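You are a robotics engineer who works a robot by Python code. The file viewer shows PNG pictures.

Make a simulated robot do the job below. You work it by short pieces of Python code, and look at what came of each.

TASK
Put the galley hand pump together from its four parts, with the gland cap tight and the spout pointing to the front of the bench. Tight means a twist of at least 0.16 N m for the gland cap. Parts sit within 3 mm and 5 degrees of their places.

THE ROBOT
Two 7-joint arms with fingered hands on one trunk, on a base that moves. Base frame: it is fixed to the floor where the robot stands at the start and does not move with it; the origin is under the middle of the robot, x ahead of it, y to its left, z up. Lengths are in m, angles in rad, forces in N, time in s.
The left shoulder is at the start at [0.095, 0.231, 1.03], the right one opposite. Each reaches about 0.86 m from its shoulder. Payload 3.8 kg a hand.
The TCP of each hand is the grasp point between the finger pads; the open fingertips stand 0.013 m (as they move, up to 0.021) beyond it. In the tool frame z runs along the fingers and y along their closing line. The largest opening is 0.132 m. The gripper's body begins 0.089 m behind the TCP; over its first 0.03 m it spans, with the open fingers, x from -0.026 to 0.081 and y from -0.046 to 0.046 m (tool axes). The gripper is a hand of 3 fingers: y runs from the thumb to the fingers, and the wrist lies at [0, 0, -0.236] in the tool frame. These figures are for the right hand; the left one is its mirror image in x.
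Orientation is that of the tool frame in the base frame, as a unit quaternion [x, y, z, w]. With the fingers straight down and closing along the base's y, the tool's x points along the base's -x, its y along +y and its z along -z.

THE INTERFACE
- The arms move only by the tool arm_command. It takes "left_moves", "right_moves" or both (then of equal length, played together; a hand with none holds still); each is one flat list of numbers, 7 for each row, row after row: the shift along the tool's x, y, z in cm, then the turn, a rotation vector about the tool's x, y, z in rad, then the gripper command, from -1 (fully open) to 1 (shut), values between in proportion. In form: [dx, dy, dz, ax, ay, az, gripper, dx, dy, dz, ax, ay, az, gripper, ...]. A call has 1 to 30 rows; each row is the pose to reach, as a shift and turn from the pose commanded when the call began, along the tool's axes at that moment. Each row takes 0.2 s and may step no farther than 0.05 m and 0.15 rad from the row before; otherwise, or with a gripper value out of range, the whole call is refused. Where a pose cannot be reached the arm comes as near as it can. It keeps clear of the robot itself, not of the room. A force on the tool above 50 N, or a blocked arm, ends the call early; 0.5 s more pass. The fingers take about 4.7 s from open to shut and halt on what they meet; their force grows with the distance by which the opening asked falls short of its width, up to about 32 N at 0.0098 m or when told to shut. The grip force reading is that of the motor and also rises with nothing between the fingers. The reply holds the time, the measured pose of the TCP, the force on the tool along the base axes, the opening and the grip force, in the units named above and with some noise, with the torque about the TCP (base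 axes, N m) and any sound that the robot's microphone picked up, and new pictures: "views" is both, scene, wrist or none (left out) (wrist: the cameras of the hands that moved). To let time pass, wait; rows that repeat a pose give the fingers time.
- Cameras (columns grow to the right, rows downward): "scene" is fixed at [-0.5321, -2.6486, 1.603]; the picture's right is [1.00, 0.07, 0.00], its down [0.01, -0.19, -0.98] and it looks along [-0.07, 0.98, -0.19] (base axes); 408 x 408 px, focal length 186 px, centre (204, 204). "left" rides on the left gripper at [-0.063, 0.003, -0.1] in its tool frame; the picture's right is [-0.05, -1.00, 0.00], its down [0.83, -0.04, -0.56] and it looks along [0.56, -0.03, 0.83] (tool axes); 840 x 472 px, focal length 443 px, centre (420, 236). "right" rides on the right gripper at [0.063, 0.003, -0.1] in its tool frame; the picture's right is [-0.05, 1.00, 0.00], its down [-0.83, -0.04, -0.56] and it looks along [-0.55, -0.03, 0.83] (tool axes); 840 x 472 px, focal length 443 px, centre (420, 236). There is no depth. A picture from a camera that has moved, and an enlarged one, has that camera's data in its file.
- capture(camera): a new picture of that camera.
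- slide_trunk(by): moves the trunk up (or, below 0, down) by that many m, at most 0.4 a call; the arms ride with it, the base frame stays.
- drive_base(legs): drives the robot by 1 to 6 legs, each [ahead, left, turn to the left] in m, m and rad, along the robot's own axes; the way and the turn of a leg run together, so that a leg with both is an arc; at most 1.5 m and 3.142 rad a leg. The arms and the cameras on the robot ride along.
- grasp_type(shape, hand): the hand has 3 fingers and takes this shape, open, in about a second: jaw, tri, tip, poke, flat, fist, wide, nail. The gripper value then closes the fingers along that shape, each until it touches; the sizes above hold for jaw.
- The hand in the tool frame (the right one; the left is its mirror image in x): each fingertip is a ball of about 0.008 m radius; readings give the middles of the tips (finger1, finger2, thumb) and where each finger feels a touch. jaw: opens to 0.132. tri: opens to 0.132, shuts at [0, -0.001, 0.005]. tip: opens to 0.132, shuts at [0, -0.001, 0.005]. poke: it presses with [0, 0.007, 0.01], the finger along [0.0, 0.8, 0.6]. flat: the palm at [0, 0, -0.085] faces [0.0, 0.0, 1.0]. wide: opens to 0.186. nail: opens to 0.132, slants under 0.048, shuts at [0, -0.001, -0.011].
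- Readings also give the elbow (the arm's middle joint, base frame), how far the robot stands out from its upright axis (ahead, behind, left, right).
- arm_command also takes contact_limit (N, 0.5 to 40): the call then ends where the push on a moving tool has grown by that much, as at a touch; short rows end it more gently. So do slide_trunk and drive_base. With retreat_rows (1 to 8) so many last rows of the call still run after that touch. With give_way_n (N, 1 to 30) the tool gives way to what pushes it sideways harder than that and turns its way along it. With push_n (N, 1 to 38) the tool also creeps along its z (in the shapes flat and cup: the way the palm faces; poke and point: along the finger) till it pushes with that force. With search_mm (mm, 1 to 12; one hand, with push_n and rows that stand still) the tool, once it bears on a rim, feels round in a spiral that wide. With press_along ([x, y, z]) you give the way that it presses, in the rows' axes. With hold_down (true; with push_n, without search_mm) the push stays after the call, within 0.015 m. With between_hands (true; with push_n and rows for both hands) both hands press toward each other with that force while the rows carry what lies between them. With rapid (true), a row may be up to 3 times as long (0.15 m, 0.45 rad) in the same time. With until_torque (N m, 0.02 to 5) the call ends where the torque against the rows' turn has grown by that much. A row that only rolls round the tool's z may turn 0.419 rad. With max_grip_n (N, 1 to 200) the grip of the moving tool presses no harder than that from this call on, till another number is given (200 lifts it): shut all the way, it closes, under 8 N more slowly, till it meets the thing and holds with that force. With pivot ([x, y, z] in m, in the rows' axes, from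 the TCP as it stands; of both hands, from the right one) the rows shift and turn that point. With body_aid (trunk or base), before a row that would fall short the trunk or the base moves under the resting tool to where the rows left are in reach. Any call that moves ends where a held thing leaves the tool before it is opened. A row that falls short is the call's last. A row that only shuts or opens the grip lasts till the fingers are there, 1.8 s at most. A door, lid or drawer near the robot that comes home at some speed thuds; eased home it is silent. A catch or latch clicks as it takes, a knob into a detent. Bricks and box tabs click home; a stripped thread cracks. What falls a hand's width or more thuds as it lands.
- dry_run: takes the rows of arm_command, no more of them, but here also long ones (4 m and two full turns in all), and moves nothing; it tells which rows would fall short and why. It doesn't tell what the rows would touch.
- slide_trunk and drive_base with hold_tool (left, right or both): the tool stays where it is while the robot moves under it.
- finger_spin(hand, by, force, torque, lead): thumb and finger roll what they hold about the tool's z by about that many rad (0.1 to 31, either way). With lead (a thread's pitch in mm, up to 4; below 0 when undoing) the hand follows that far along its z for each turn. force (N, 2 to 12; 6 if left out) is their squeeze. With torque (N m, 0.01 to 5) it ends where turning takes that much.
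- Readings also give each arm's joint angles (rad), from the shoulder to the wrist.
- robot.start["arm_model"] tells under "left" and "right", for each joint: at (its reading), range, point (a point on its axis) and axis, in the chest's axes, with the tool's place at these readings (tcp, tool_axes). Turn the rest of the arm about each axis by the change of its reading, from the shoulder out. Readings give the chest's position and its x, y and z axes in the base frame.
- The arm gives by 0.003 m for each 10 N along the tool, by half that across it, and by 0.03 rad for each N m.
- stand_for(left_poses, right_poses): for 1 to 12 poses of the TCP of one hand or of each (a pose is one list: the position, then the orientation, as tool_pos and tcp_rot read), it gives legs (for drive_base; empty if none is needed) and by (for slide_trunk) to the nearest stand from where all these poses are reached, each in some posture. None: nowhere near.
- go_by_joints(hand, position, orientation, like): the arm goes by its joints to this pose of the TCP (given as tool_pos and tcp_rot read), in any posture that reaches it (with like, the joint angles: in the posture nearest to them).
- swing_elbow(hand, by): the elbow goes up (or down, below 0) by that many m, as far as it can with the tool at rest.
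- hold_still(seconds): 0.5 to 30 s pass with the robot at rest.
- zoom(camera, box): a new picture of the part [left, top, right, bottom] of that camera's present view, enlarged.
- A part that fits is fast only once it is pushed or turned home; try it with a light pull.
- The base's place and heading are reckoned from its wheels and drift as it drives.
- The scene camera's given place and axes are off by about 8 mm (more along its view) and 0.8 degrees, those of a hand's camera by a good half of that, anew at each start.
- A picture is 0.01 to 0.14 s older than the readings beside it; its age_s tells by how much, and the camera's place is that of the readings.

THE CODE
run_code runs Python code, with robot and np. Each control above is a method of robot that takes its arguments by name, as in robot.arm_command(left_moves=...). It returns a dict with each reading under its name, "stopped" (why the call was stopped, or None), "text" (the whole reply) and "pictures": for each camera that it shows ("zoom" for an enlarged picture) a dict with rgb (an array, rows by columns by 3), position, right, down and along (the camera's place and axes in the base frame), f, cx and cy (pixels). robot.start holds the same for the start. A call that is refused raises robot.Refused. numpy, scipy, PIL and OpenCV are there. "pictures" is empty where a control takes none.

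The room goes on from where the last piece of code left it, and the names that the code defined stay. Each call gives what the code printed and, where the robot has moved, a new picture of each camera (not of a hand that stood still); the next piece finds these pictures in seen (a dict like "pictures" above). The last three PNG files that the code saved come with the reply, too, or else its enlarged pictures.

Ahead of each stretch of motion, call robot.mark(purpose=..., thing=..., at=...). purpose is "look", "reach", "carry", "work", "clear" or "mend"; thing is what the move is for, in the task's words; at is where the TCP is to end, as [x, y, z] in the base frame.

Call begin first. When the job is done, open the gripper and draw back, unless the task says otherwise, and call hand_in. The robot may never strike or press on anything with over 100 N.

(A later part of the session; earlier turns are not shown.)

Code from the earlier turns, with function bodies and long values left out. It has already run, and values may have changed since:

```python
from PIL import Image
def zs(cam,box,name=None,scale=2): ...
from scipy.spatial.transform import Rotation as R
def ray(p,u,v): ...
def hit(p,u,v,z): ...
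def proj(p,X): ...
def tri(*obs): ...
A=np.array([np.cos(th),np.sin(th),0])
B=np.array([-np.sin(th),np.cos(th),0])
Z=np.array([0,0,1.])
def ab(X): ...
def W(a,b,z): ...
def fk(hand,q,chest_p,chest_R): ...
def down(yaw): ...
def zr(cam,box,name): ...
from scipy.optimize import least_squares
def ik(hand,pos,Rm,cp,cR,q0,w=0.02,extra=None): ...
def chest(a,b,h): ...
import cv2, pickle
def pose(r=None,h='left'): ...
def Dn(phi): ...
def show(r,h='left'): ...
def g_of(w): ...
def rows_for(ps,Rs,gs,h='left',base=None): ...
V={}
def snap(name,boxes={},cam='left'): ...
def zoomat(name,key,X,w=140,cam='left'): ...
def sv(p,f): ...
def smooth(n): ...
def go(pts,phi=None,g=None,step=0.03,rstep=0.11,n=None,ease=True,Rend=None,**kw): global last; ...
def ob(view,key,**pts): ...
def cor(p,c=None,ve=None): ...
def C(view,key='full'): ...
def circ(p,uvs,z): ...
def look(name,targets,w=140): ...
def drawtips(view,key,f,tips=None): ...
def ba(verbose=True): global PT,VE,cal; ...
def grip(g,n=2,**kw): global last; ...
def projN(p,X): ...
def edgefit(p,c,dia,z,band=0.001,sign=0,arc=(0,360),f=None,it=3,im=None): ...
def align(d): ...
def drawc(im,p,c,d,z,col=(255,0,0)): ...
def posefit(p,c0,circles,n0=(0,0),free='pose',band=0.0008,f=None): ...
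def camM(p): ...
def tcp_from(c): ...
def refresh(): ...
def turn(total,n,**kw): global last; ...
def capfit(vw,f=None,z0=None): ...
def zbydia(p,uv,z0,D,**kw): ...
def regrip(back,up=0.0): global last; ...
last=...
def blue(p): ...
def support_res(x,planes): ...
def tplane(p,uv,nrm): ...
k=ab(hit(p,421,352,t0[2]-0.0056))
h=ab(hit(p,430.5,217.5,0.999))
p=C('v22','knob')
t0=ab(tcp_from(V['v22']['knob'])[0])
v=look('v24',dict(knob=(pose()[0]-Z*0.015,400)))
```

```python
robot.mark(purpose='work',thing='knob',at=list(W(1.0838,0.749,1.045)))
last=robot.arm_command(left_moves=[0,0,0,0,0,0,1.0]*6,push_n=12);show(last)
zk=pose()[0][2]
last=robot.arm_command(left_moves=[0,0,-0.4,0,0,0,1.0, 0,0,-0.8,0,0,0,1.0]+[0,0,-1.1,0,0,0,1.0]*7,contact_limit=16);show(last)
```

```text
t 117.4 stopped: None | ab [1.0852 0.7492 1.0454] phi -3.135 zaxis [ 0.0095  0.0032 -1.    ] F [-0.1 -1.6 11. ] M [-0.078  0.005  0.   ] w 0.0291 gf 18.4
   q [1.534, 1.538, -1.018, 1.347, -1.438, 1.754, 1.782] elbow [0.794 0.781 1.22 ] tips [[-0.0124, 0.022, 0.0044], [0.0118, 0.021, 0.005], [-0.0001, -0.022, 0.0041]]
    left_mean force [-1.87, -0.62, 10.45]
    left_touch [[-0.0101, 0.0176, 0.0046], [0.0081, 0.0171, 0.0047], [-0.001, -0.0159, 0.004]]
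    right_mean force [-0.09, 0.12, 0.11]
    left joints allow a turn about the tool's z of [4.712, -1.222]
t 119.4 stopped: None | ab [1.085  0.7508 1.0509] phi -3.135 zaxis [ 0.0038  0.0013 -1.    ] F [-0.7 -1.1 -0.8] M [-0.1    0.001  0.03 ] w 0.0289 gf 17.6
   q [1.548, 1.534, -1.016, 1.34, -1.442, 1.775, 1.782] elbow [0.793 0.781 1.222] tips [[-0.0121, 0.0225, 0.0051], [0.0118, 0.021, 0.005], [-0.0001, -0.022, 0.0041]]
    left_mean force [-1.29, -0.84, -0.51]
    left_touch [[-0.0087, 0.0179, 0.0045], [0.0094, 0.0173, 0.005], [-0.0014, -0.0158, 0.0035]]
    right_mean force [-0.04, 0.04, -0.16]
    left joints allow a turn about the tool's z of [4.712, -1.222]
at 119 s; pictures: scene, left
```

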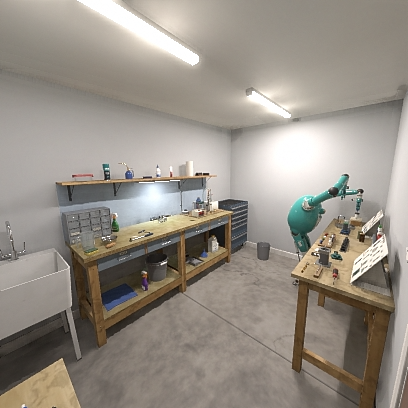

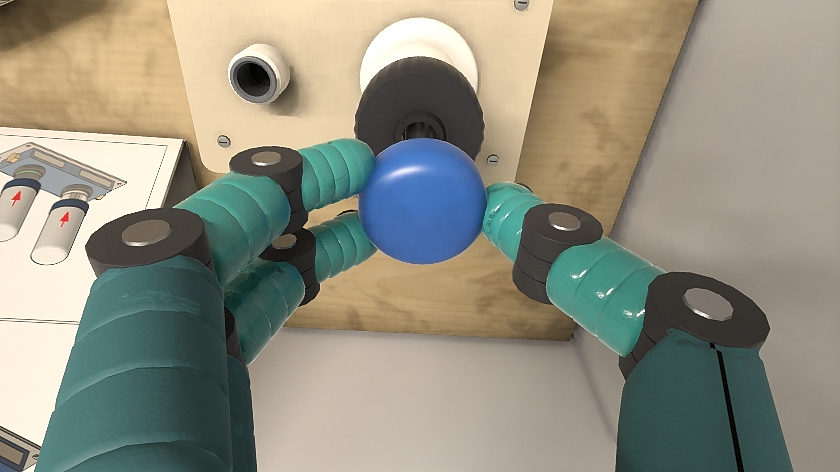

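```python
last=robot.arm_command(left_moves=[0,0.03,-0.5,0,0,0,1.0, 0,0.05,-1.0,0,0,0,1.0,0,0.05,-1.5,0,0,0,1.0]+[0,0.05,-1.9,0,0,0,1.0]*3,contact_limit=6);show(last)
zs('scene',[346,204,368,226],'a.png')
```

```text
t 121.0 stopped: None | ab [1.0848 0.7501 1.0691] phi -3.137 zaxis [ 0.0032  0.0032 -1.    ] F [ 0.   0.  -2.1] M [-0.01  0.03  0.  ] w 0.0291 gf 18.4
   q [1.588, 1.525, -1.005, 1.316, -1.449, 1.824, 1.777] elbow [0.797 0.776 1.227] tips [[-0.0121, 0.0224, 0.0049], [0.0118, 0.021, 0.005], [-0.0001, -0.022, 0.0041]]
    left_mean force [-0.03, -0.27, -1.01]
    left_touch [[-0.009, 0.0173, 0.005], [0.009, 0.0174, 0.005], [-0.0004, -0.0161, 0.0043]]
    right_mean force [-0.28, -0.09, -0.06]
    left joints allow a turn about the tool's z of [4.712, -1.222]
at 121 s; pictures: scene, left, a.png
```

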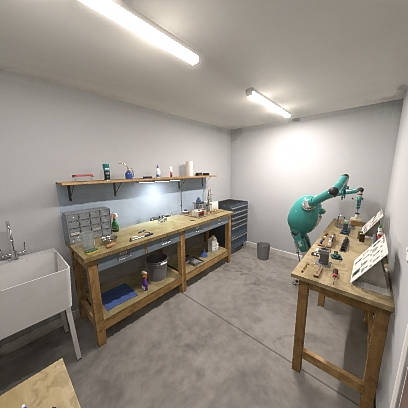

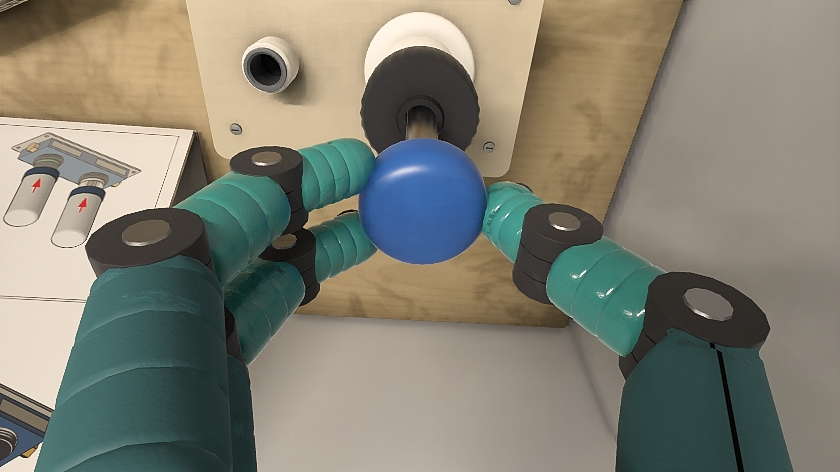

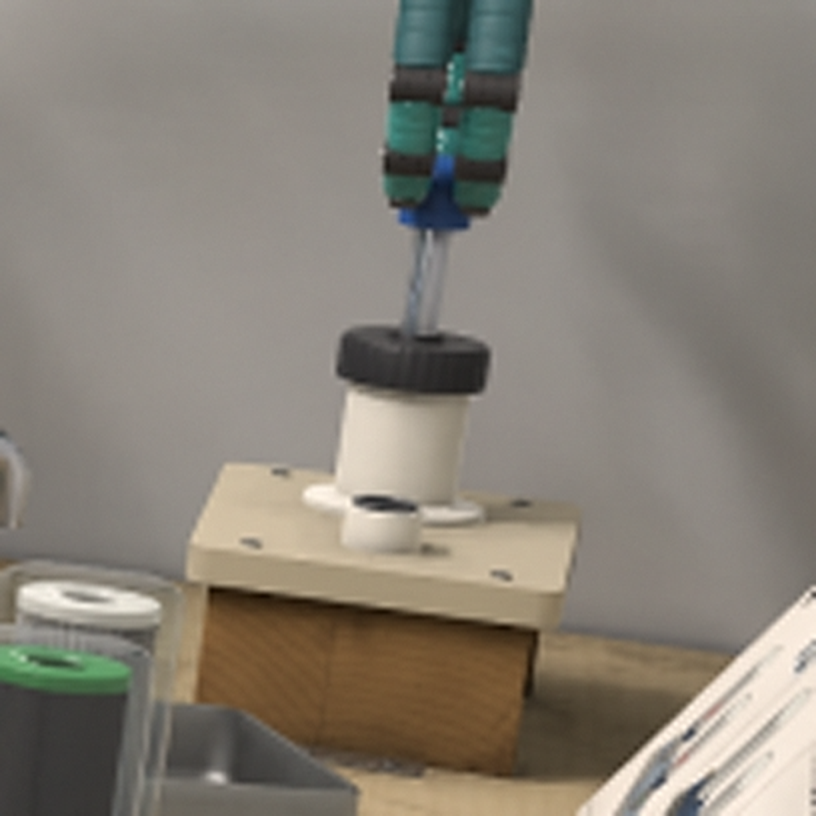

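```python
go([(1.0846,0.7496,1.044)],n=7,ease=False,contact_limit=3)
def spline(x):
    a,b,psi,zc,r1,L,r2,ze=x;pts=[]
    for z in np.linspace(0.878,zc-r1,12): pts.append((0,z))
    for t in np.linspace(0,np.pi/2,14)[1:]: pts.append((r1-r1*np.cos(t),zc-r1+r1*np.sin(t)))
    for s_ in np.linspace(r1,L-r2,6)[1:]: pts.append((s_,zc))
    for t in np.linspace(0,np.pi/2,14)[1:]: pts.append((L-r2+r2*np.sin(t),zc-r2+r2*np.cos(t)))
    for z in np.linspace(zc-r2,ze,5)[1:]: pts.append((L,z))
    return np.array([W(a+s_*np.cos(psi),b+s_*np.sin(psi),z) for s_,z in pts])
print(ab(tri((C('v17','spout'),683,116),(C('v0','block'),527,45))[0]))
def drawtube(p,P,rad,f):
    im=p['rgb'].copy();uv=projN(p,P)
    for i in range(len(P)):
        t=P[min(i+1,len(P)-1)]-P[max(i-1,0)];d=P[i]-p['position'];n=np.cross(t,d);n/=np.linalg.norm(n)
        for s_ in (-1,1):
            u,v_=proj(p,P[i]+s_*rad*n);cv2.circle(im,(int(u),int(v_)),2,(255,0,0),-1)
    Image.fromarray(im).save(f)
xs=[0.8919,0.6339,-0.17,0.945,0.025,0.075,0.018,0.915]
drawtube(C('v0','block'),spline(xs),0.007,'a.png');drawtube(C('v1','spout'),spline(xs),0.007,'b.png');drawtube(C('v17','spout'),spline(xs),0.007,'c.png')
```

```text
t 123.3 stopped: stopped in row 7 (left hand): the force on the tool changed by as much as was asked; the commanded pose now lies on the row's line, as far along as the tool got | ab [1.0855 0.7493 1.0461] phi -3.139 zaxis [ 0.0051  0.0038 -1.    ] F [ 0.7 -0.2  0.2] M [-0.004 -0.028 -0.01 ] w 0.0289 gf 17.9
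   q [1.532, 1.536, -1.011, 1.353, -1.442, 1.765, 1.782] elbow [0.791 0.779 1.222] tips [[-0.0121, 0.0224, 0.0049], [0.0118, 0.021, 0.005], [-0.0001, -0.022, 0.0041]]
    left_touch [[-0.0094, 0.017, 0.0051], [0.0087, 0.0173, 0.0054], [-0.0006, -0.0153, 0.004]]
    left joints allow a turn about the tool's z of [4.712, -1.222]
    stopped in row 7 (left hand) the force on the tool changed by as much as was asked; the commanded pose now lies on the row's line, as far along as the tool got
[0.9587 0.633  0.9168]
at 123 s; pictures: scene, left, a.png, b.png, c.png
```

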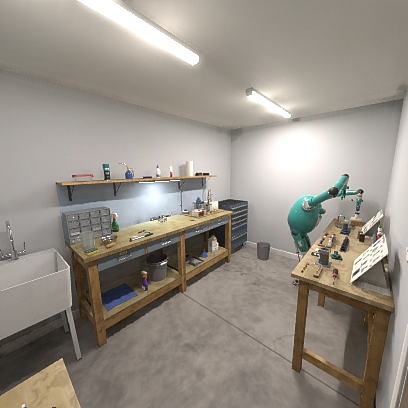

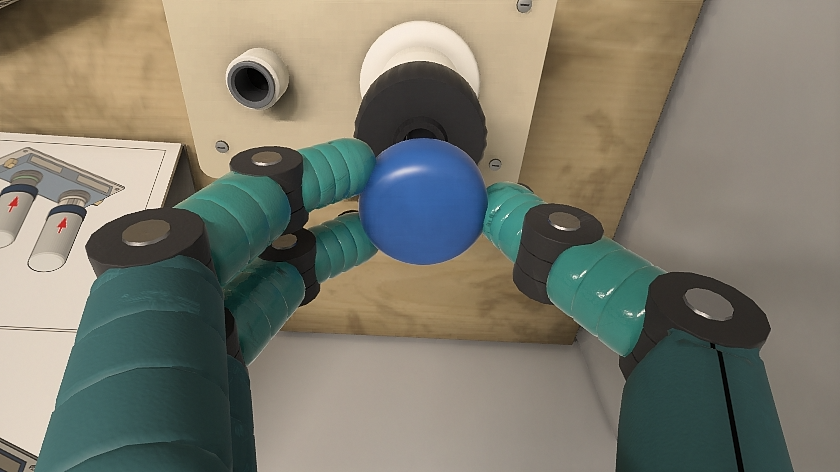

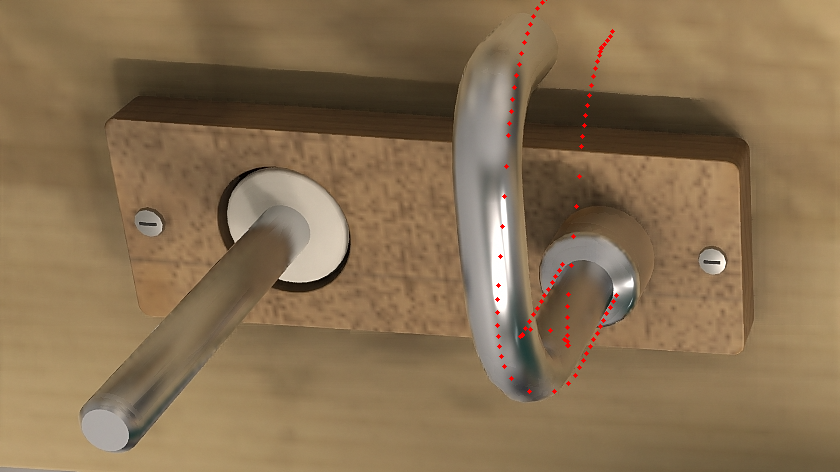

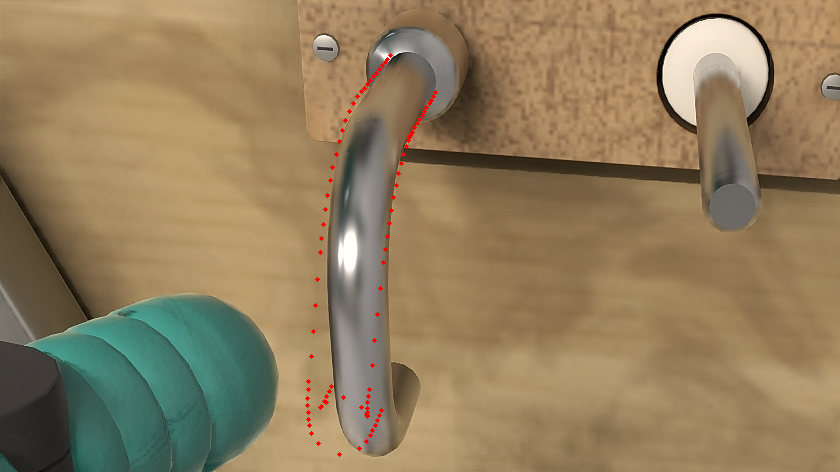

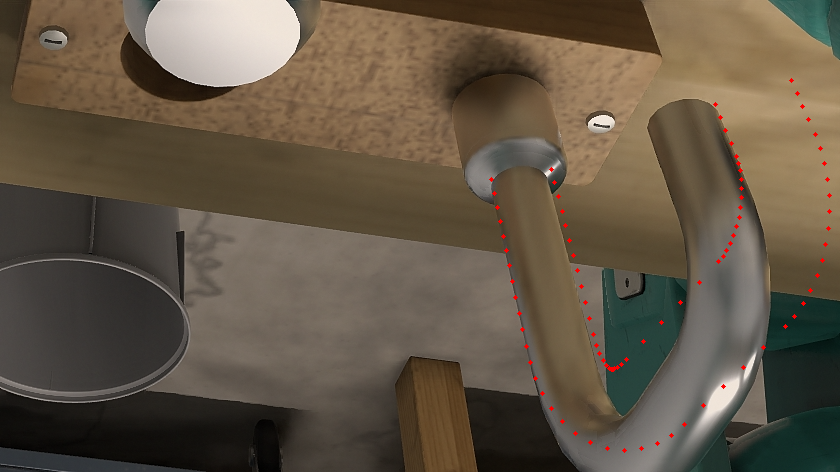

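```python
SIL={('v0','block'):[(453,150),(456,220),(463,285),(477,350),(500,390),(530,402),(558,388),(585,350),(523,150),(525,220),(530,280),(550,288),(458,90),(475,52),(500,27),(527,105),(545,75)],
('v1','spout'):[(328,260),(330,215),(338,165),(352,115),(372,80),(330,330),(336,405),(346,440),(373,456),(397,445),(410,418),(388,260),(392,200),(403,150),(420,116),(390,330)],
('v17','spout'):[(505,245),(518,310),(535,385),(552,440),(562,225),(580,300),(600,380),(640,392),(675,340),(688,280),(683,215),(665,168),(655,142),(725,125),(745,175),(765,230),(770,290),(760,360),(735,420),(705,462)],
('v2','block'):[(83,350),(88,300),(103,255),(130,215),(170,177),(172,305),(190,265),(215,238)]}
def spline(x):
    a,b,psi,zc,r1,L,r2,sl=x[:8];pts=[]
    for z in np.linspace(0.878,zc-r1,25): pts.append((0,z))
    for t in np.linspace(0,np.pi/2+sl,30)[1:]: pts.append((r1-r1*np.cos(t),zc-r1+r1*np.sin(t)))
    s0,z0=pts[-1];s1=L-r2+r2*np.sin(sl);z1=z0-(s1-s0)*np.tan(sl)
    for t in np.linspace(0,1,10)[1:]: pts.append((s0+t*(s1-s0),z0+t*(z1-z0)))
    zo=z1-r2*np.cos(sl)
    for t in np.linspace(sl,np.pi/2,20)[1:]: pts.append((L-r2+r2*np.sin(t),zo+r2*np.cos(t)))
    for z in np.linspace(zo,0.914,10)[1:]: pts.append((L,z))
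    pts=np.array(pts)
    return np.outer(a+pts[:,0]*np.cos(psi),A)+np.outer(b+pts[:,0]*np.sin(psi),B)+np.outer(pts[:,1],Z)
def raydist(o,d,P):
    Q=P-o;Q=Q-np.outer(Q@d,d);S0=Q[:-1];E=np.diff(Q,axis=0);t=np.clip(-(S0*E).sum(1)/((E*E).sum(1)+1e-14),0,1);return np.linalg.norm(S0+E*t[:,None],axis=1).min()
ob('v17','spout',sH=(53,41.5),sL=(602,125));ba(False)
RS=[ray(C(*k),*uv) for k,L in SIL.items() for uv in L]
so=least_squares(lambda x:[raydist(o,d,P_)-x[8] for P_ in [spline(x)] for o,d in RS],[0.8919,0.6339,-0.02,0.953,0.025,0.067,0.018,0.15,0.0068],x_scale=[.001,.001,.02,.001,.001,.001,.001,.03,.001],loss='soft_l1',f_scale=0.0003)
xs=so.x;print(xs,np.abs(so.fun).max())
drawtube(C('v1','spout'),spline(xs),xs[8],'b.png');drawtube(C('v17','spout'),spline(xs),xs[8],'c.png');sv(V['v4']['collar'],'a.png')
pts4={n:ab(PT[n]) for n in ['p1','p2','p3','p4','sH','sL','socket']};print(pts4)
print('plate dir',np.degrees(np.arctan2(*(pts4['p2']+pts4['p4']-pts4['p1']-pts4['p3'])[:2])),np.degrees(np.arctan2(*(pts4['sH']-pts4['sL'])[:2])))
print('front edge',[ab(hit(C('v0'),u,v_,0.84)) for u,v_ in [(190,177),(420,191),(640,204.5),(838,216.5)]])
```

```text
[ 0.8927  0.6341 -0.0233  0.9581  0.0333  0.0674  0.019   0.0552  0.0064] 0.00089643672585989
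{'p1': array([1.0416, 0.6435, 0.9234]), 'p2': array([1.0441, 0.7936, 0.9237]), 'p3': array([1.1214, 0.642 , 0.9236]), 'p4': array([1.1248, 0.7924, 0.9231]), 'sH': array([0.8935, 0.7446, 0.8583]), 'sL': array([0.8908, 0.6079, 0.8585]), 'socket': array([1.0818, 0.6698, 0.9416])}
plate dir 1.1218567006080367 1.128755858115863
front edge [array([0.8156, 0.8053, 0.84  ]), array([0.8104, 0.4999, 0.84  ]), array([0.8051, 0.195 , 0.84  ]), array([ 0.8004, -0.0907,  0.84  ])]
at 123 s; pictures: b.png, c.png, a.png
```

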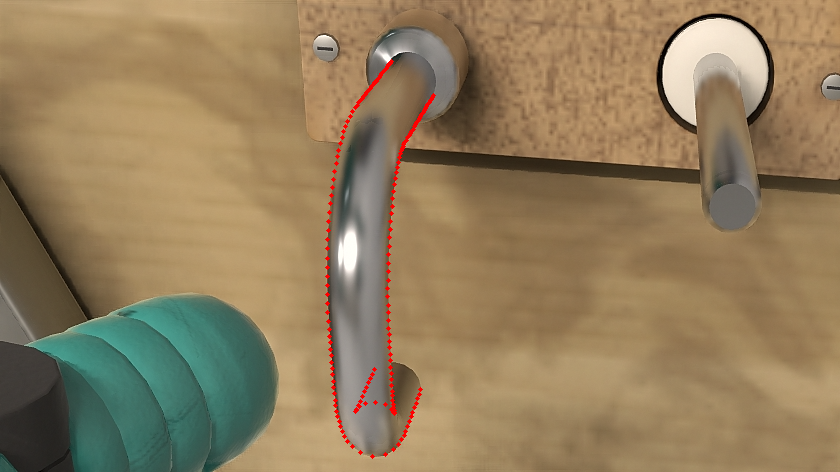

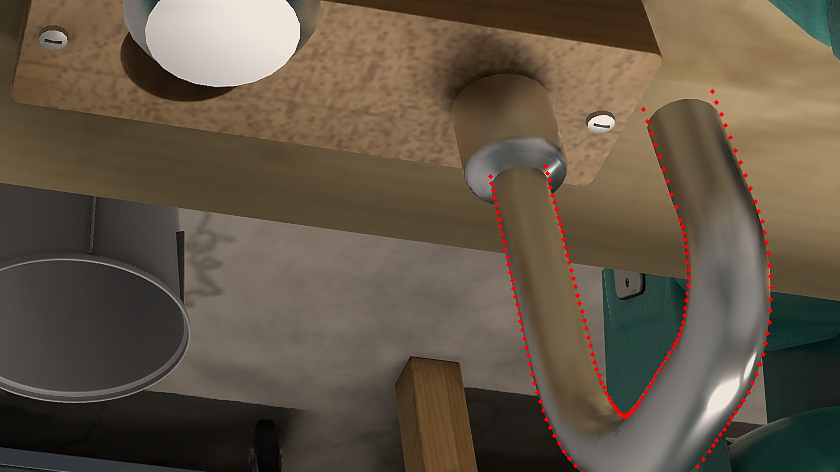

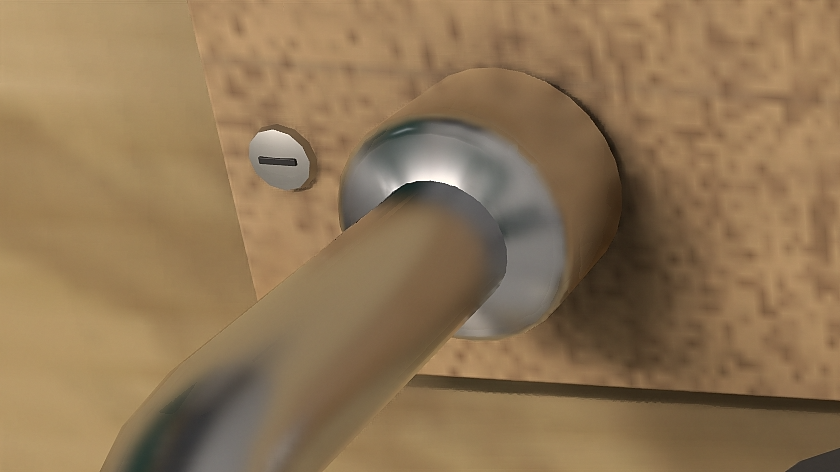

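```python
PSI=-0.021
def Rt(phi,t=0.09): return Dn(phi)*R.from_rotvec([0,t,0])
print(ab(Rt(np.pi+PSI).apply([0,0,1])))
gp=np.array([0.8925+0.0306,0.634+0.0306*PSI,0.9618])
robot.mark(purpose='clear',thing='knob',at=list(W(1.07,0.74,1.075)))
grip(g_of(0.048),1)
robot.mark(purpose='reach',thing='spout',at=list(W(*gp)))
go([(1.0845,0.749,1.085),(0.98,0.67,1.075),(gp[0]-0.003,gp[1],1.04),(gp[0]-0.003,gp[1],0.995)],phi=np.pi+PSI,Rend=Rt(np.pi+PSI),g=g_of(0.036),n=13)
v=look('v25',dict(spout=(W(0.915,0.634,0.945),560),collar=(PT['collar'],240)));sv(v['spout'],'a.png');drawtube(C('v25','spout'),spline(xs),xs[8],'b.png')
```

```text
[ 0.0899 -0.0019 -0.996 ]
t 124.5 stopped: None | ab [1.0855 0.7492 1.0461] phi -3.141 zaxis [-0.0013 -0.0025 -1.    ] F [-0.5 -0.2 -0.3] M [-0.026  0.018 -0.01 ] w 0.0476 gf 0.2
   q [1.534, 1.532, -1.011, 1.342, -1.438, 1.772, 1.778] elbow [0.791 0.782 1.219] tips [[-0.012, 0.0321, 0.0046], [0.012, 0.0308, 0.0052], [0.0004, -0.0333, 0.0035]]
    left_mean force [-0.03, -0.18, 0.21]
    right_mean force [0.02, 0.06, 0.07]
    left joints allow a turn about the tool's z of [4.712, -1.222]
t 127.5 stopped: None | ab [0.9188 0.6333 0.9931] phi 3.118 zaxis [ 0.0897  0.0012 -0.996 ] F [-0.5  0.1 -0.3] M [ 0.034 -0.012  0.02 ] w 0.0353 gf 0.0
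   q [1.333, 2.005, -0.991, 2.339, -1.311, 1.332, 2.276] elbow [0.658 0.803 1.268] tips [[-0.012, 0.0258, 0.0043], [0.0122, 0.0267, 0.0065], [-0.0001, -0.0274, 0.004]]
    left joints allow a turn about the tool's z of [5.236, -0.698]
at 127 s; pictures: scene, left, a.png, b.png
```

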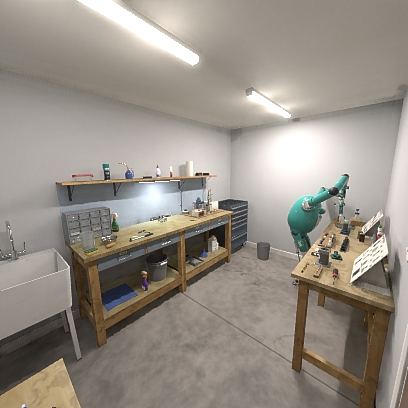

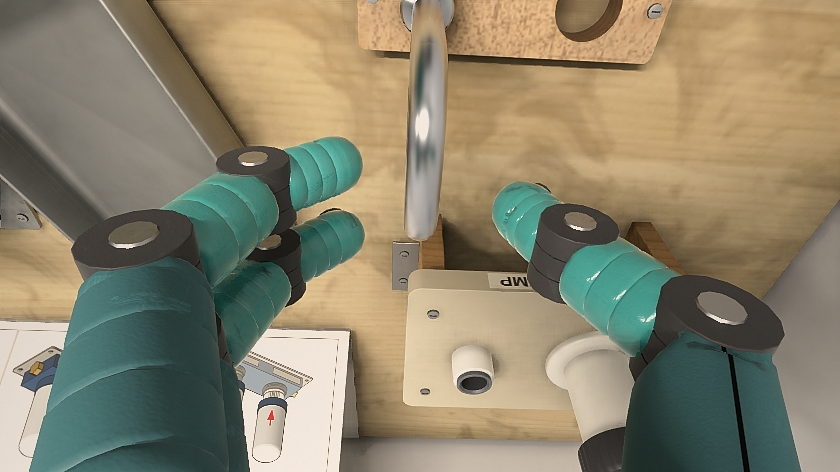

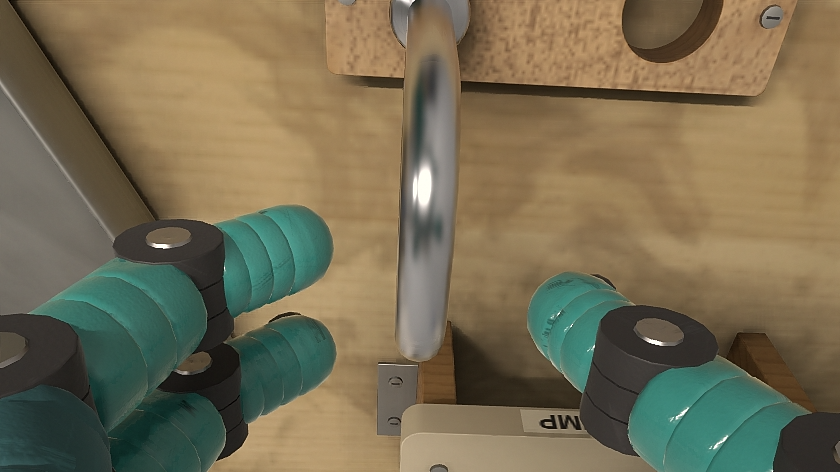

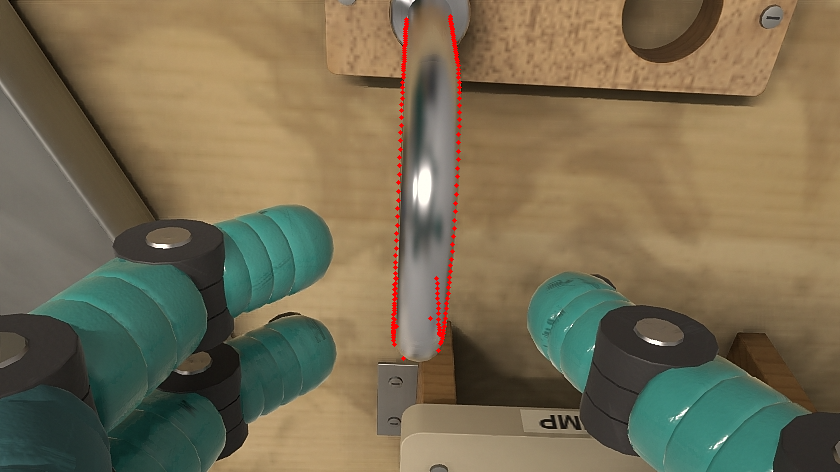

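```python
print(ab(hit(C('v25','spout'),427,200,0.958)));refresh()
go([(gp[0],0.6331,gp[2]+0.0005)],Rend=Rt(np.pi+PSI),g=g_of(0.025),n=5)
v=look('v26',dict(spout=(W(0.915,0.634,0.945),600),collar=(PT['collar'],240)));refresh()
grip(1.0,2,max_grip_n=24)
v=look('v27',dict(spout=(W(0.925,0.634,0.955),600),collar=(PT['collar'],240)));sv(V['v26']['collar'],'a.png');sv(v['collar'],'b.png');drawtube(C('v27','spout'),spline(xs),xs[8],'c.png')
```

```text
[0.9116 0.6336 0.958 ]
now [0.9186 0.6341 0.9933] [ 0.0889  0.0024 -0.996 ]
t 128.9 stopped: None | ab [0.9242 0.6331 0.9627] phi 3.120 zaxis [ 0.0954 -0.0032 -0.9954] F [ 0.8  0.6 -0.7] M [-0.004 -0.028  0.   ] w 0.0254 gf 0.0
   q [1.274, 1.974, -1.031, 2.344, -1.393, 1.251, 2.299] elbow [0.667 0.805 1.261] tips [[-0.0113, 0.0218, 0.0052], [0.0125, 0.0204, 0.0042], [0.0006, -0.0211, 0.0041]]
    left joints allow a turn about the tool's z of [5.236, -0.698]
now [0.9228 0.6334 0.9626] [ 0.0952 -0.005  -0.9954]
t 130.2 stopped: None | ab [0.9243 0.6328 0.9624] phi 3.120 zaxis [ 0.0954 -0.0032 -0.9954] F [-0.2 -0.7  1. ] M [-0.04  0.02 -0.01] w 0.009 gf 24.2
   q [1.274, 1.972, -1.031, 2.344, -1.393, 1.25, 2.3] elbow [0.667 0.805 1.261] tips [[-0.0117, 0.0106, 0.0044], [0.0123, 0.0106, 0.0048], [-0.0001, -0.0123, 0.0029]]
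    left_mean force [-0.1, -0.29, 0.06]
    left_touch [[-0.011, 0.0064, 0.0059], [0.0113, 0.0062, 0.0061], [0.0005, -0.0067, 0.0042]]
    right_mean force [-0.07, -0.02, -0.33]
    left joints allow a turn about the tool's z of [5.236, -0.698]
at 130 s; pictures: scene, left, a.png, b.png, c.png
```

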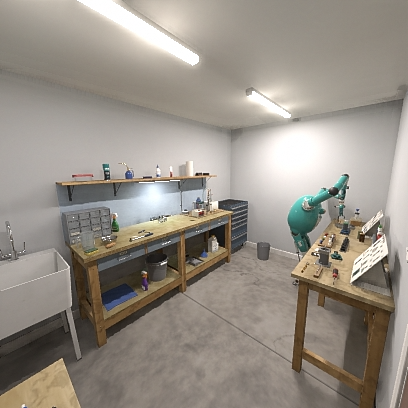

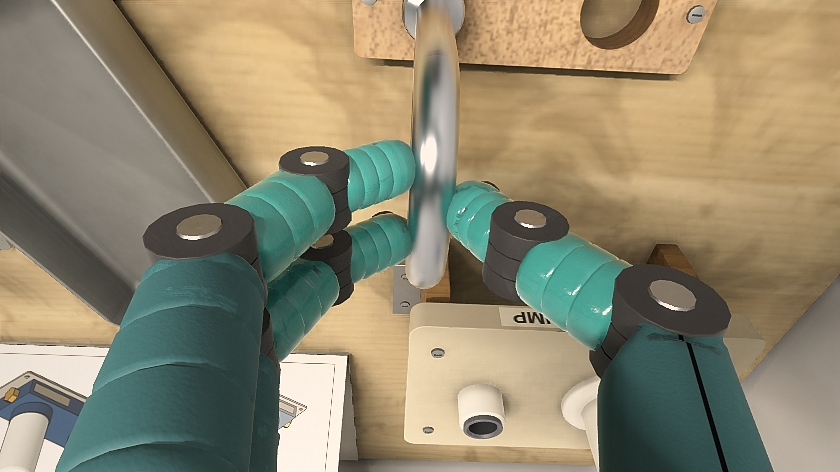

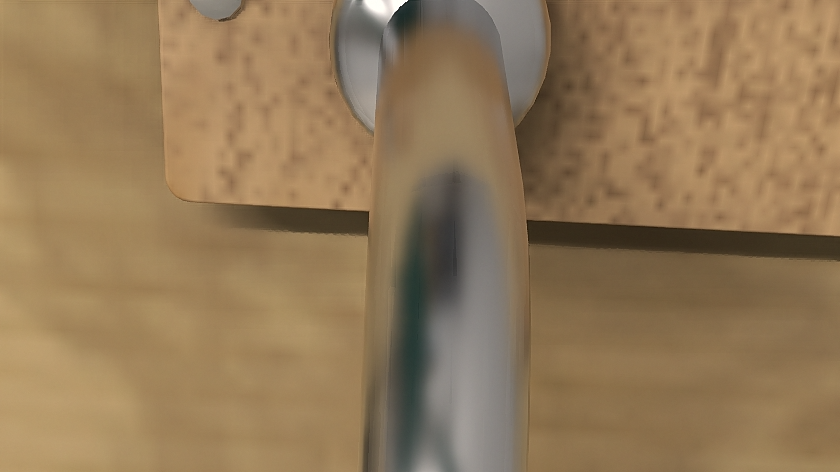

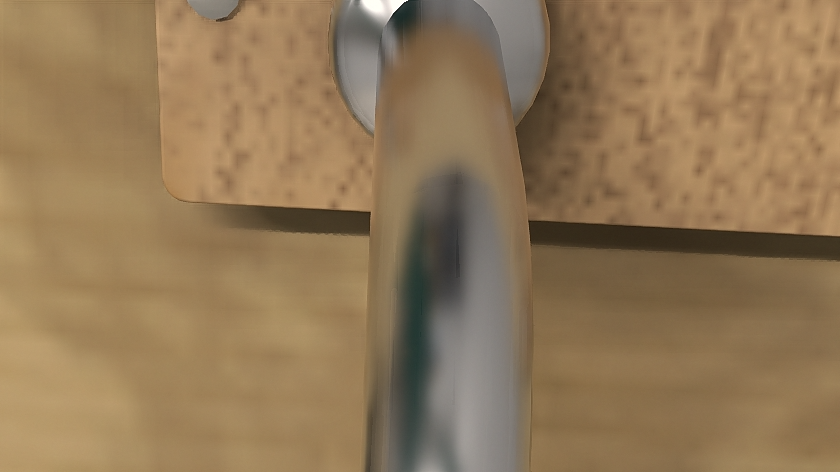

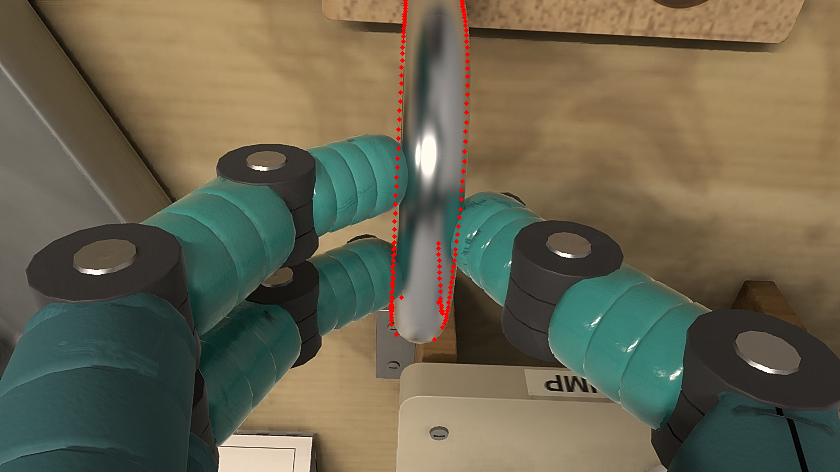

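```python
zoomat('v27','sH',PT['sH'],140);zoomat('v27','plate',W(1.08,0.655,0.93),220);zoomat('v27','end',W(0.958,0.6325,0.955),140)
Pg=(np.mean([V['v26']['pose'][0],V['v27']['pose'][0],tcp_from(V['v26']['full'])[0],tcp_from(V['v27']['full'])[0]],0),V['v27']['pose'][1])
SOC=ab(PT['socket']);RIS=np.array([0.8924,0.6340])
offg=ab(Pg[0])[:2]-RIS;print(offg,SOC)
Rplace=R.from_euler('z',-np.pi+0.003)*Pg[1]
tp=SOC[:2]-offg
robot.mark(purpose='carry',thing='spout',at=list(W(*tp,1.047)))
p0=ab(pose()[0])
go([(p0[0],p0[1],0.992)],Rend=Pg[1],n=6,contact_limit=10)
if last['stopped'] is None:
    go([(p0[0],p0[1],1.07),(0.98,0.65,1.085),(*tp,1.078)],phi=PSI,Rend=Rplace,n=27)
v=look('v28',dict());v['collar']=robot.zoom(camera='left',box=[310,0,550,135])['pictures']['zoom'];sv(v['collar'],'b.png')
ps_=zs('scene',[344,204,366,226],'a.png');refresh()
```

```text
[ 0.0311 -0.0009] [1.0818 0.6698 0.9416]
t 132.0 stopped: None | ab [0.9233 0.6333 0.9935] phi 3.120 zaxis [ 0.0954 -0.0032 -0.9954] F [-0.1 -0.2 -0.9] M [ 0.056 -0.008  0.01 ] w 0.009 gf 23.8
   q [1.318, 1.993, -0.976, 2.327, -1.312, 1.325, 2.276] elbow [0.66  0.805 1.27 ] tips [[-0.0117, 0.0106, 0.0044], [0.0123, 0.0106, 0.0048], [-0.0001, -0.0123, 0.0029]]
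    left_touch [[-0.0109, 0.0059, 0.0058], [0.0111, 0.0063, 0.005], [-0.0001, -0.0065, 0.0042]]
    left joints allow a turn about the tool's z of [5.236, -0.698]
t 137.8 stopped: None | ab [1.051  0.6708 1.0782] phi -0.017 zaxis [-0.0966  0.0005 -0.9953] F [-0.2 -0.7 -0.8] M [-0.012  0.016  0.02 ] w 0.0089 gf 23.2
   q [1.637, 1.501, -1.016, 1.536, -1.337, 1.911, -1.114] elbow [0.806 0.772 1.232] tips [[-0.0117, 0.0106, 0.0044], [0.0123, 0.0106, 0.0048], [-0.0001, -0.0123, 0.0029]]
    left_touch [[-0.0108, 0.0058, 0.0055], [0.0118, 0.0058, 0.0053], [-0.0005, -0.0067, 0.0043]]
    left joints allow a turn about the tool's z of [1.92, -4.014]
now [1.0545 0.6701 1.0763] [-0.0959  0.003  -0.9954]
at 138 s; pictures: scene, left, b.png, a.png
```

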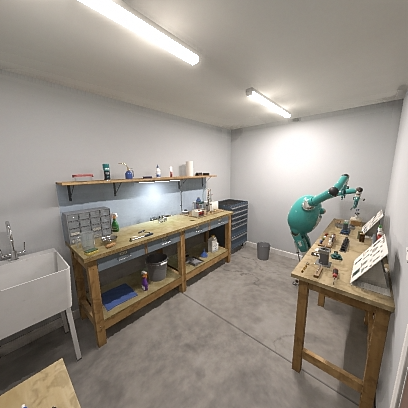

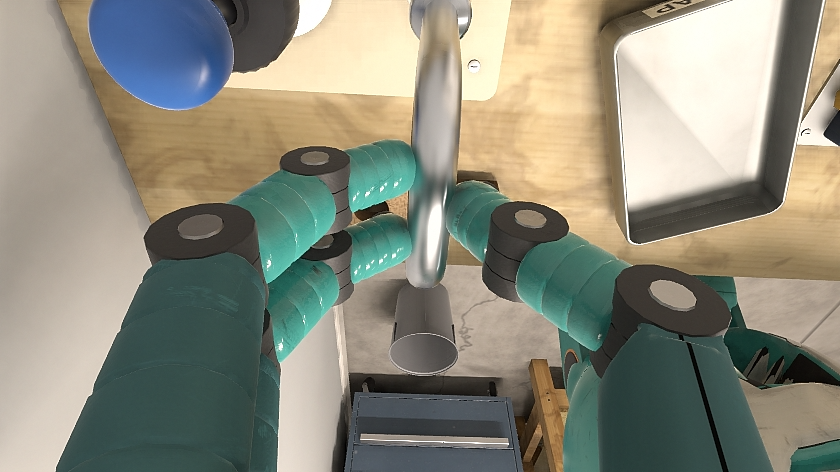

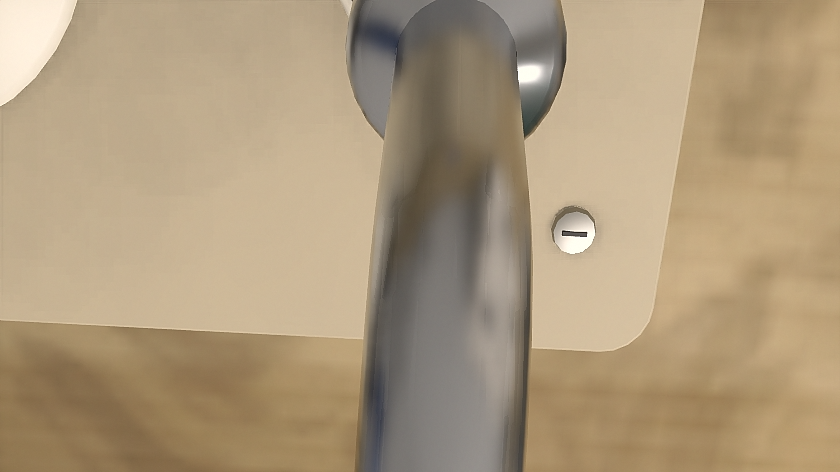

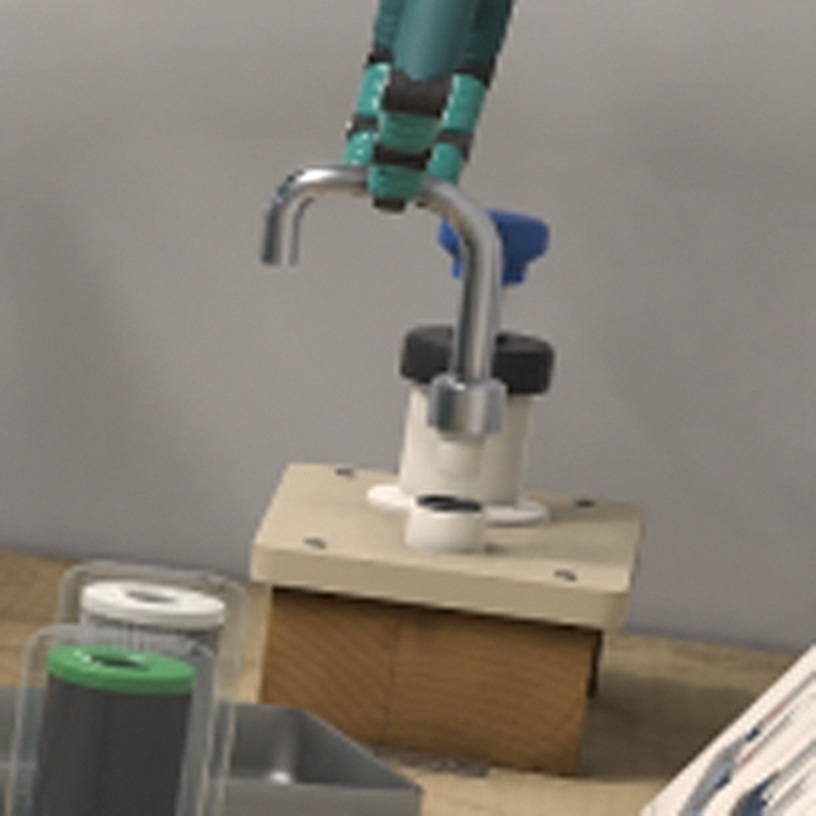

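```python
def collar_in_tool(vw,key,uv):
    p=cor(V[vw][key]);t,Rm=tcp_from(V[vw][key]);z=t[2]-0.0885
    ph=np.degrees(np.arctan2(*(ab(p['position']-t)[1::-1])))
    c,d,_=circ(p,uv,z);X=W(*c,z);return X,Rm.inv().apply(X-t),d,t,Rm
c27=collar_in_tool('v27','collar',[(334,0),(329,40),(340,90),(373,134),(515,124),(540,85),(550,35),(546,0)])
c28=collar_in_tool('v28','collar',[(353,0),(346,45),(356,95),(385,138),(524,138),(553,95),(567,40),(561,0)])
print(ab(c27[0]),c27[1:3]);print(ab(c28[0]),c28[1:3])
p=cor(V['v28']['collar']);s1=ab(hit(p,574.5,234.5,PT['p1'][2]));print('p1 seen',s1,'known',ab(PT['p1']))
p=cor(V['v27']['collar']);print('sL seen',ab(hit(p,212,-8,PT['sL'][2])),ab(PT['sL']))
sv(V['v27']['sH'],'a.png');sv(V['v17']['socket'],'b.png')
# scene view: offsets along a
for n,(u,v_) in dict(socket=(447,504),collar=(466,405),spig=(461,455),riserlo=(472,360),riserhi=(482,270),barrel_lo=(462,490),cap=(477,360),knob=(494,235)).items():
    o,d=ray(ps_,u/2,v_/2);b_=0.748 if n in('barrel_lo','cap','knob') else 0.67;print(n,ab(o+d*(b_-o@B)/(d@B)))
```

```text
[0.8915 0.6346 0.8737] (array([-0.0397, -0.0012,  0.0851]), np.float64(0.02432))
[1.0853 0.6657 0.9878] (array([-0.0391, -0.0039,  0.0851]), np.float64(0.02438))
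p1 seen [1.0442 0.6422 0.9234] known [1.0416 0.6435 0.9234]
sL seen [0.8904 0.6082 0.8585] [0.8908 0.6079 0.8585]
socket [1.131  0.67   0.9507]
collar [1.132 0.67  0.993]
spig [1.133  0.67   0.9719]
riserlo [1.1316 0.67   1.012 ]
riserhi [1.1301 0.67   1.0498]
barrel_lo [1.1347 0.748  0.9412]
cap [1.1328 0.748  0.9975]
knob [1.1317 0.748  1.0513]
at 138 s; pictures: a.png, b.png
```

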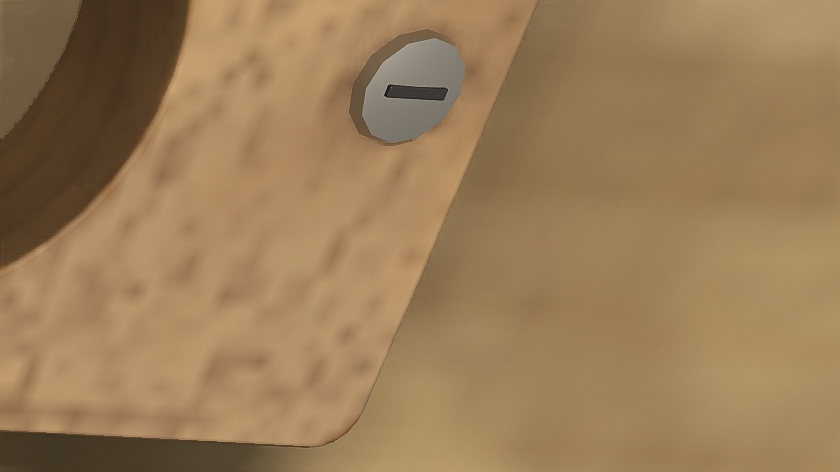

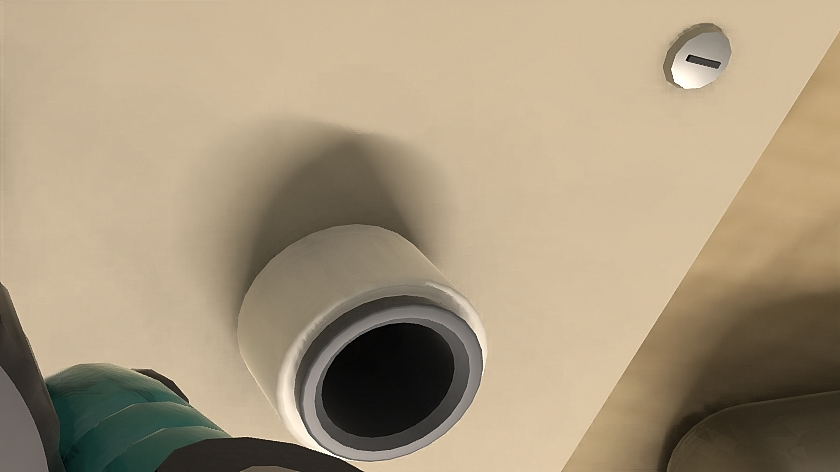

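```python
p0,R0=pose();p0=ab(p0)
Rplace=align(W(0,-0.032,-1))*R0
go([(p0[0]-0.0014,p0[1]+0.0002,p0[2]-0.008)],Rend=Rplace,n=4)
v=look('v29',dict());v['collar']=robot.zoom(camera='left',box=[310,0,550,135])['pictures']['zoom'];sv(v['collar'],'b.png')
ps_=zs('scene',[344,204,366,226],'a.png')
```

```text
t 138.7 stopped: None | ab [1.0496 0.6707 1.0684] phi -0.014 zaxis [-0.0944  0.0326 -0.995 ] F [ 0.4 -0.3 -0.3] M [ 0.028 -0.004 -0.01 ] w 0.0089 gf 24.1
   q [1.627, 1.501, -1.023, 1.567, -1.36, 1.902, -1.093] elbow [0.804 0.775 1.231] tips [[-0.0117, 0.0106, 0.0044], [0.0123, 0.0106, 0.0048], [-0.0001, -0.0123, 0.0029]]
    left_touch [[-0.0116, 0.0071, 0.0062], [0.0107, 0.0061, 0.0044], [0.0001, -0.0074, 0.0034]]
    left joints allow a turn about the tool's z of [1.92, -4.014]
at 139 s; pictures: scene, left, b.png, a.png
```

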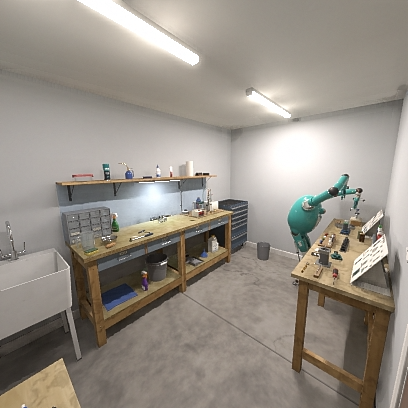

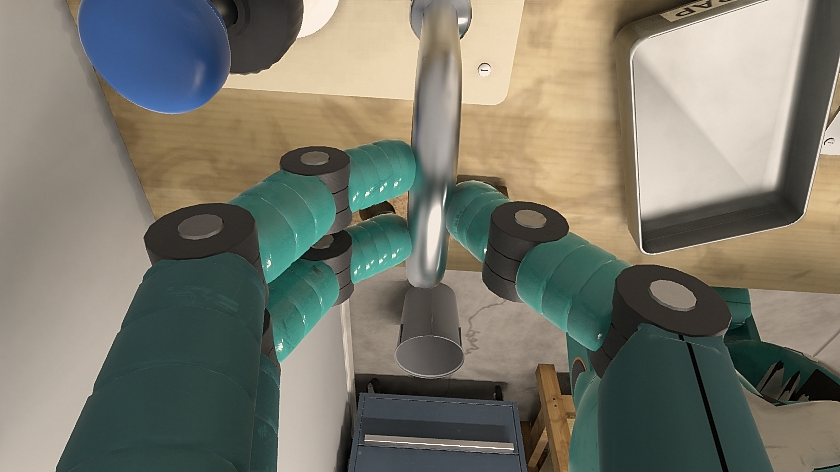

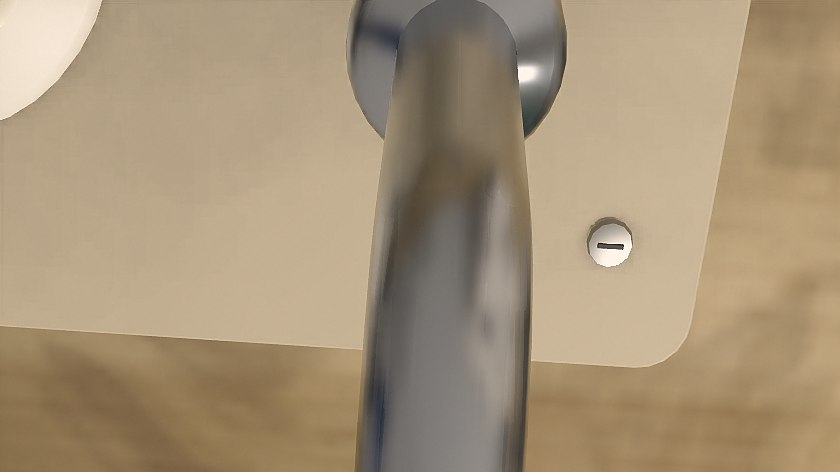

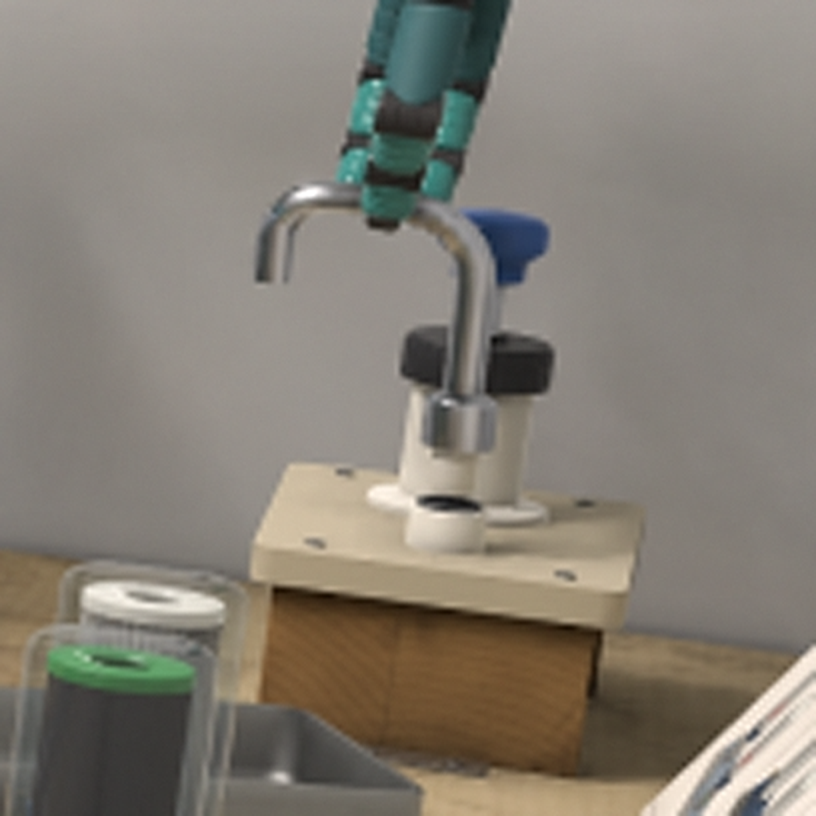

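```python
c29=collar_in_tool('v29','collar',[(353,0),(346,45),(356,95),(385,138),(524,138),(553,95),(567,40),(561,0)])
p=cor(V['v29']['collar']);s1=ab(hit(p,610.5,247,PT['p1'][2]));col=ab(c29[0])-(s1-ab(PT['p1']))+[0.0005,-0.0003,0];print('collar',col,'socket',SOC)
for n,(u,v_) in dict(socket=(447,504),collar=(459,424)).items():
    o,d=ray(ps_,u/2,v_/2);print(n,ab(o+d*(0.67-o@B)/(d@B)))
dxy=SOC[:2]-col[:2];print(dxy)
p0=ab(pose()[0]);Rk=pose()[1]
if np.abs(dxy).max()<0.003:
    go([(*(p0[:2]+dxy),p0[2]-0.003),(*(p0[:2]+dxy),1.040)],Rend=Rk,n=14,ease=False,contact_limit=6)
    ps_=zs('scene',[344,204,366,226],'a.png')
```

```text
collar [1.0818 0.6698 0.9801] socket [1.0818 0.6698 0.9416]
socket [1.131  0.67   0.9507]
collar [1.1307 0.67   0.9847]
[-0.  0.]
t 142.1 stopped: stopped in row 14 (left hand): the force on the tool changed by as much as was asked; the commanded pose now lies on the row's line, as far along as the tool got | ab [1.0513 0.6696 1.0466] phi -0.014 zaxis [-0.0944  0.0326 -0.995 ] F [2.7 0.5 2. ] M [ 0.038  0.016 -0.01 ] w 0.0089 gf 24.4
   q [1.58, 1.503, -1.03, 1.59, -1.374, 1.848, -1.091] elbow [0.8   0.774 1.223] tips [[-0.0117, 0.0106, 0.0044], [0.0123, 0.0106, 0.0048], [-0.0001, -0.0123, 0.0029]]
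    left_touch [[-0.0111, 0.0066, 0.0066], [0.0113, 0.0061, 0.0053], [0.0002, -0.0066, 0.0044]]
    left joints allow a turn about the tool's z of [1.92, -4.014]
    heard snap
    stopped in row 14 (left hand) the force on the tool changed by as much as was asked; the commanded pose now lies on the row's line, as far along as the tool got
at 142 s; pictures: scene, left, a.png
```

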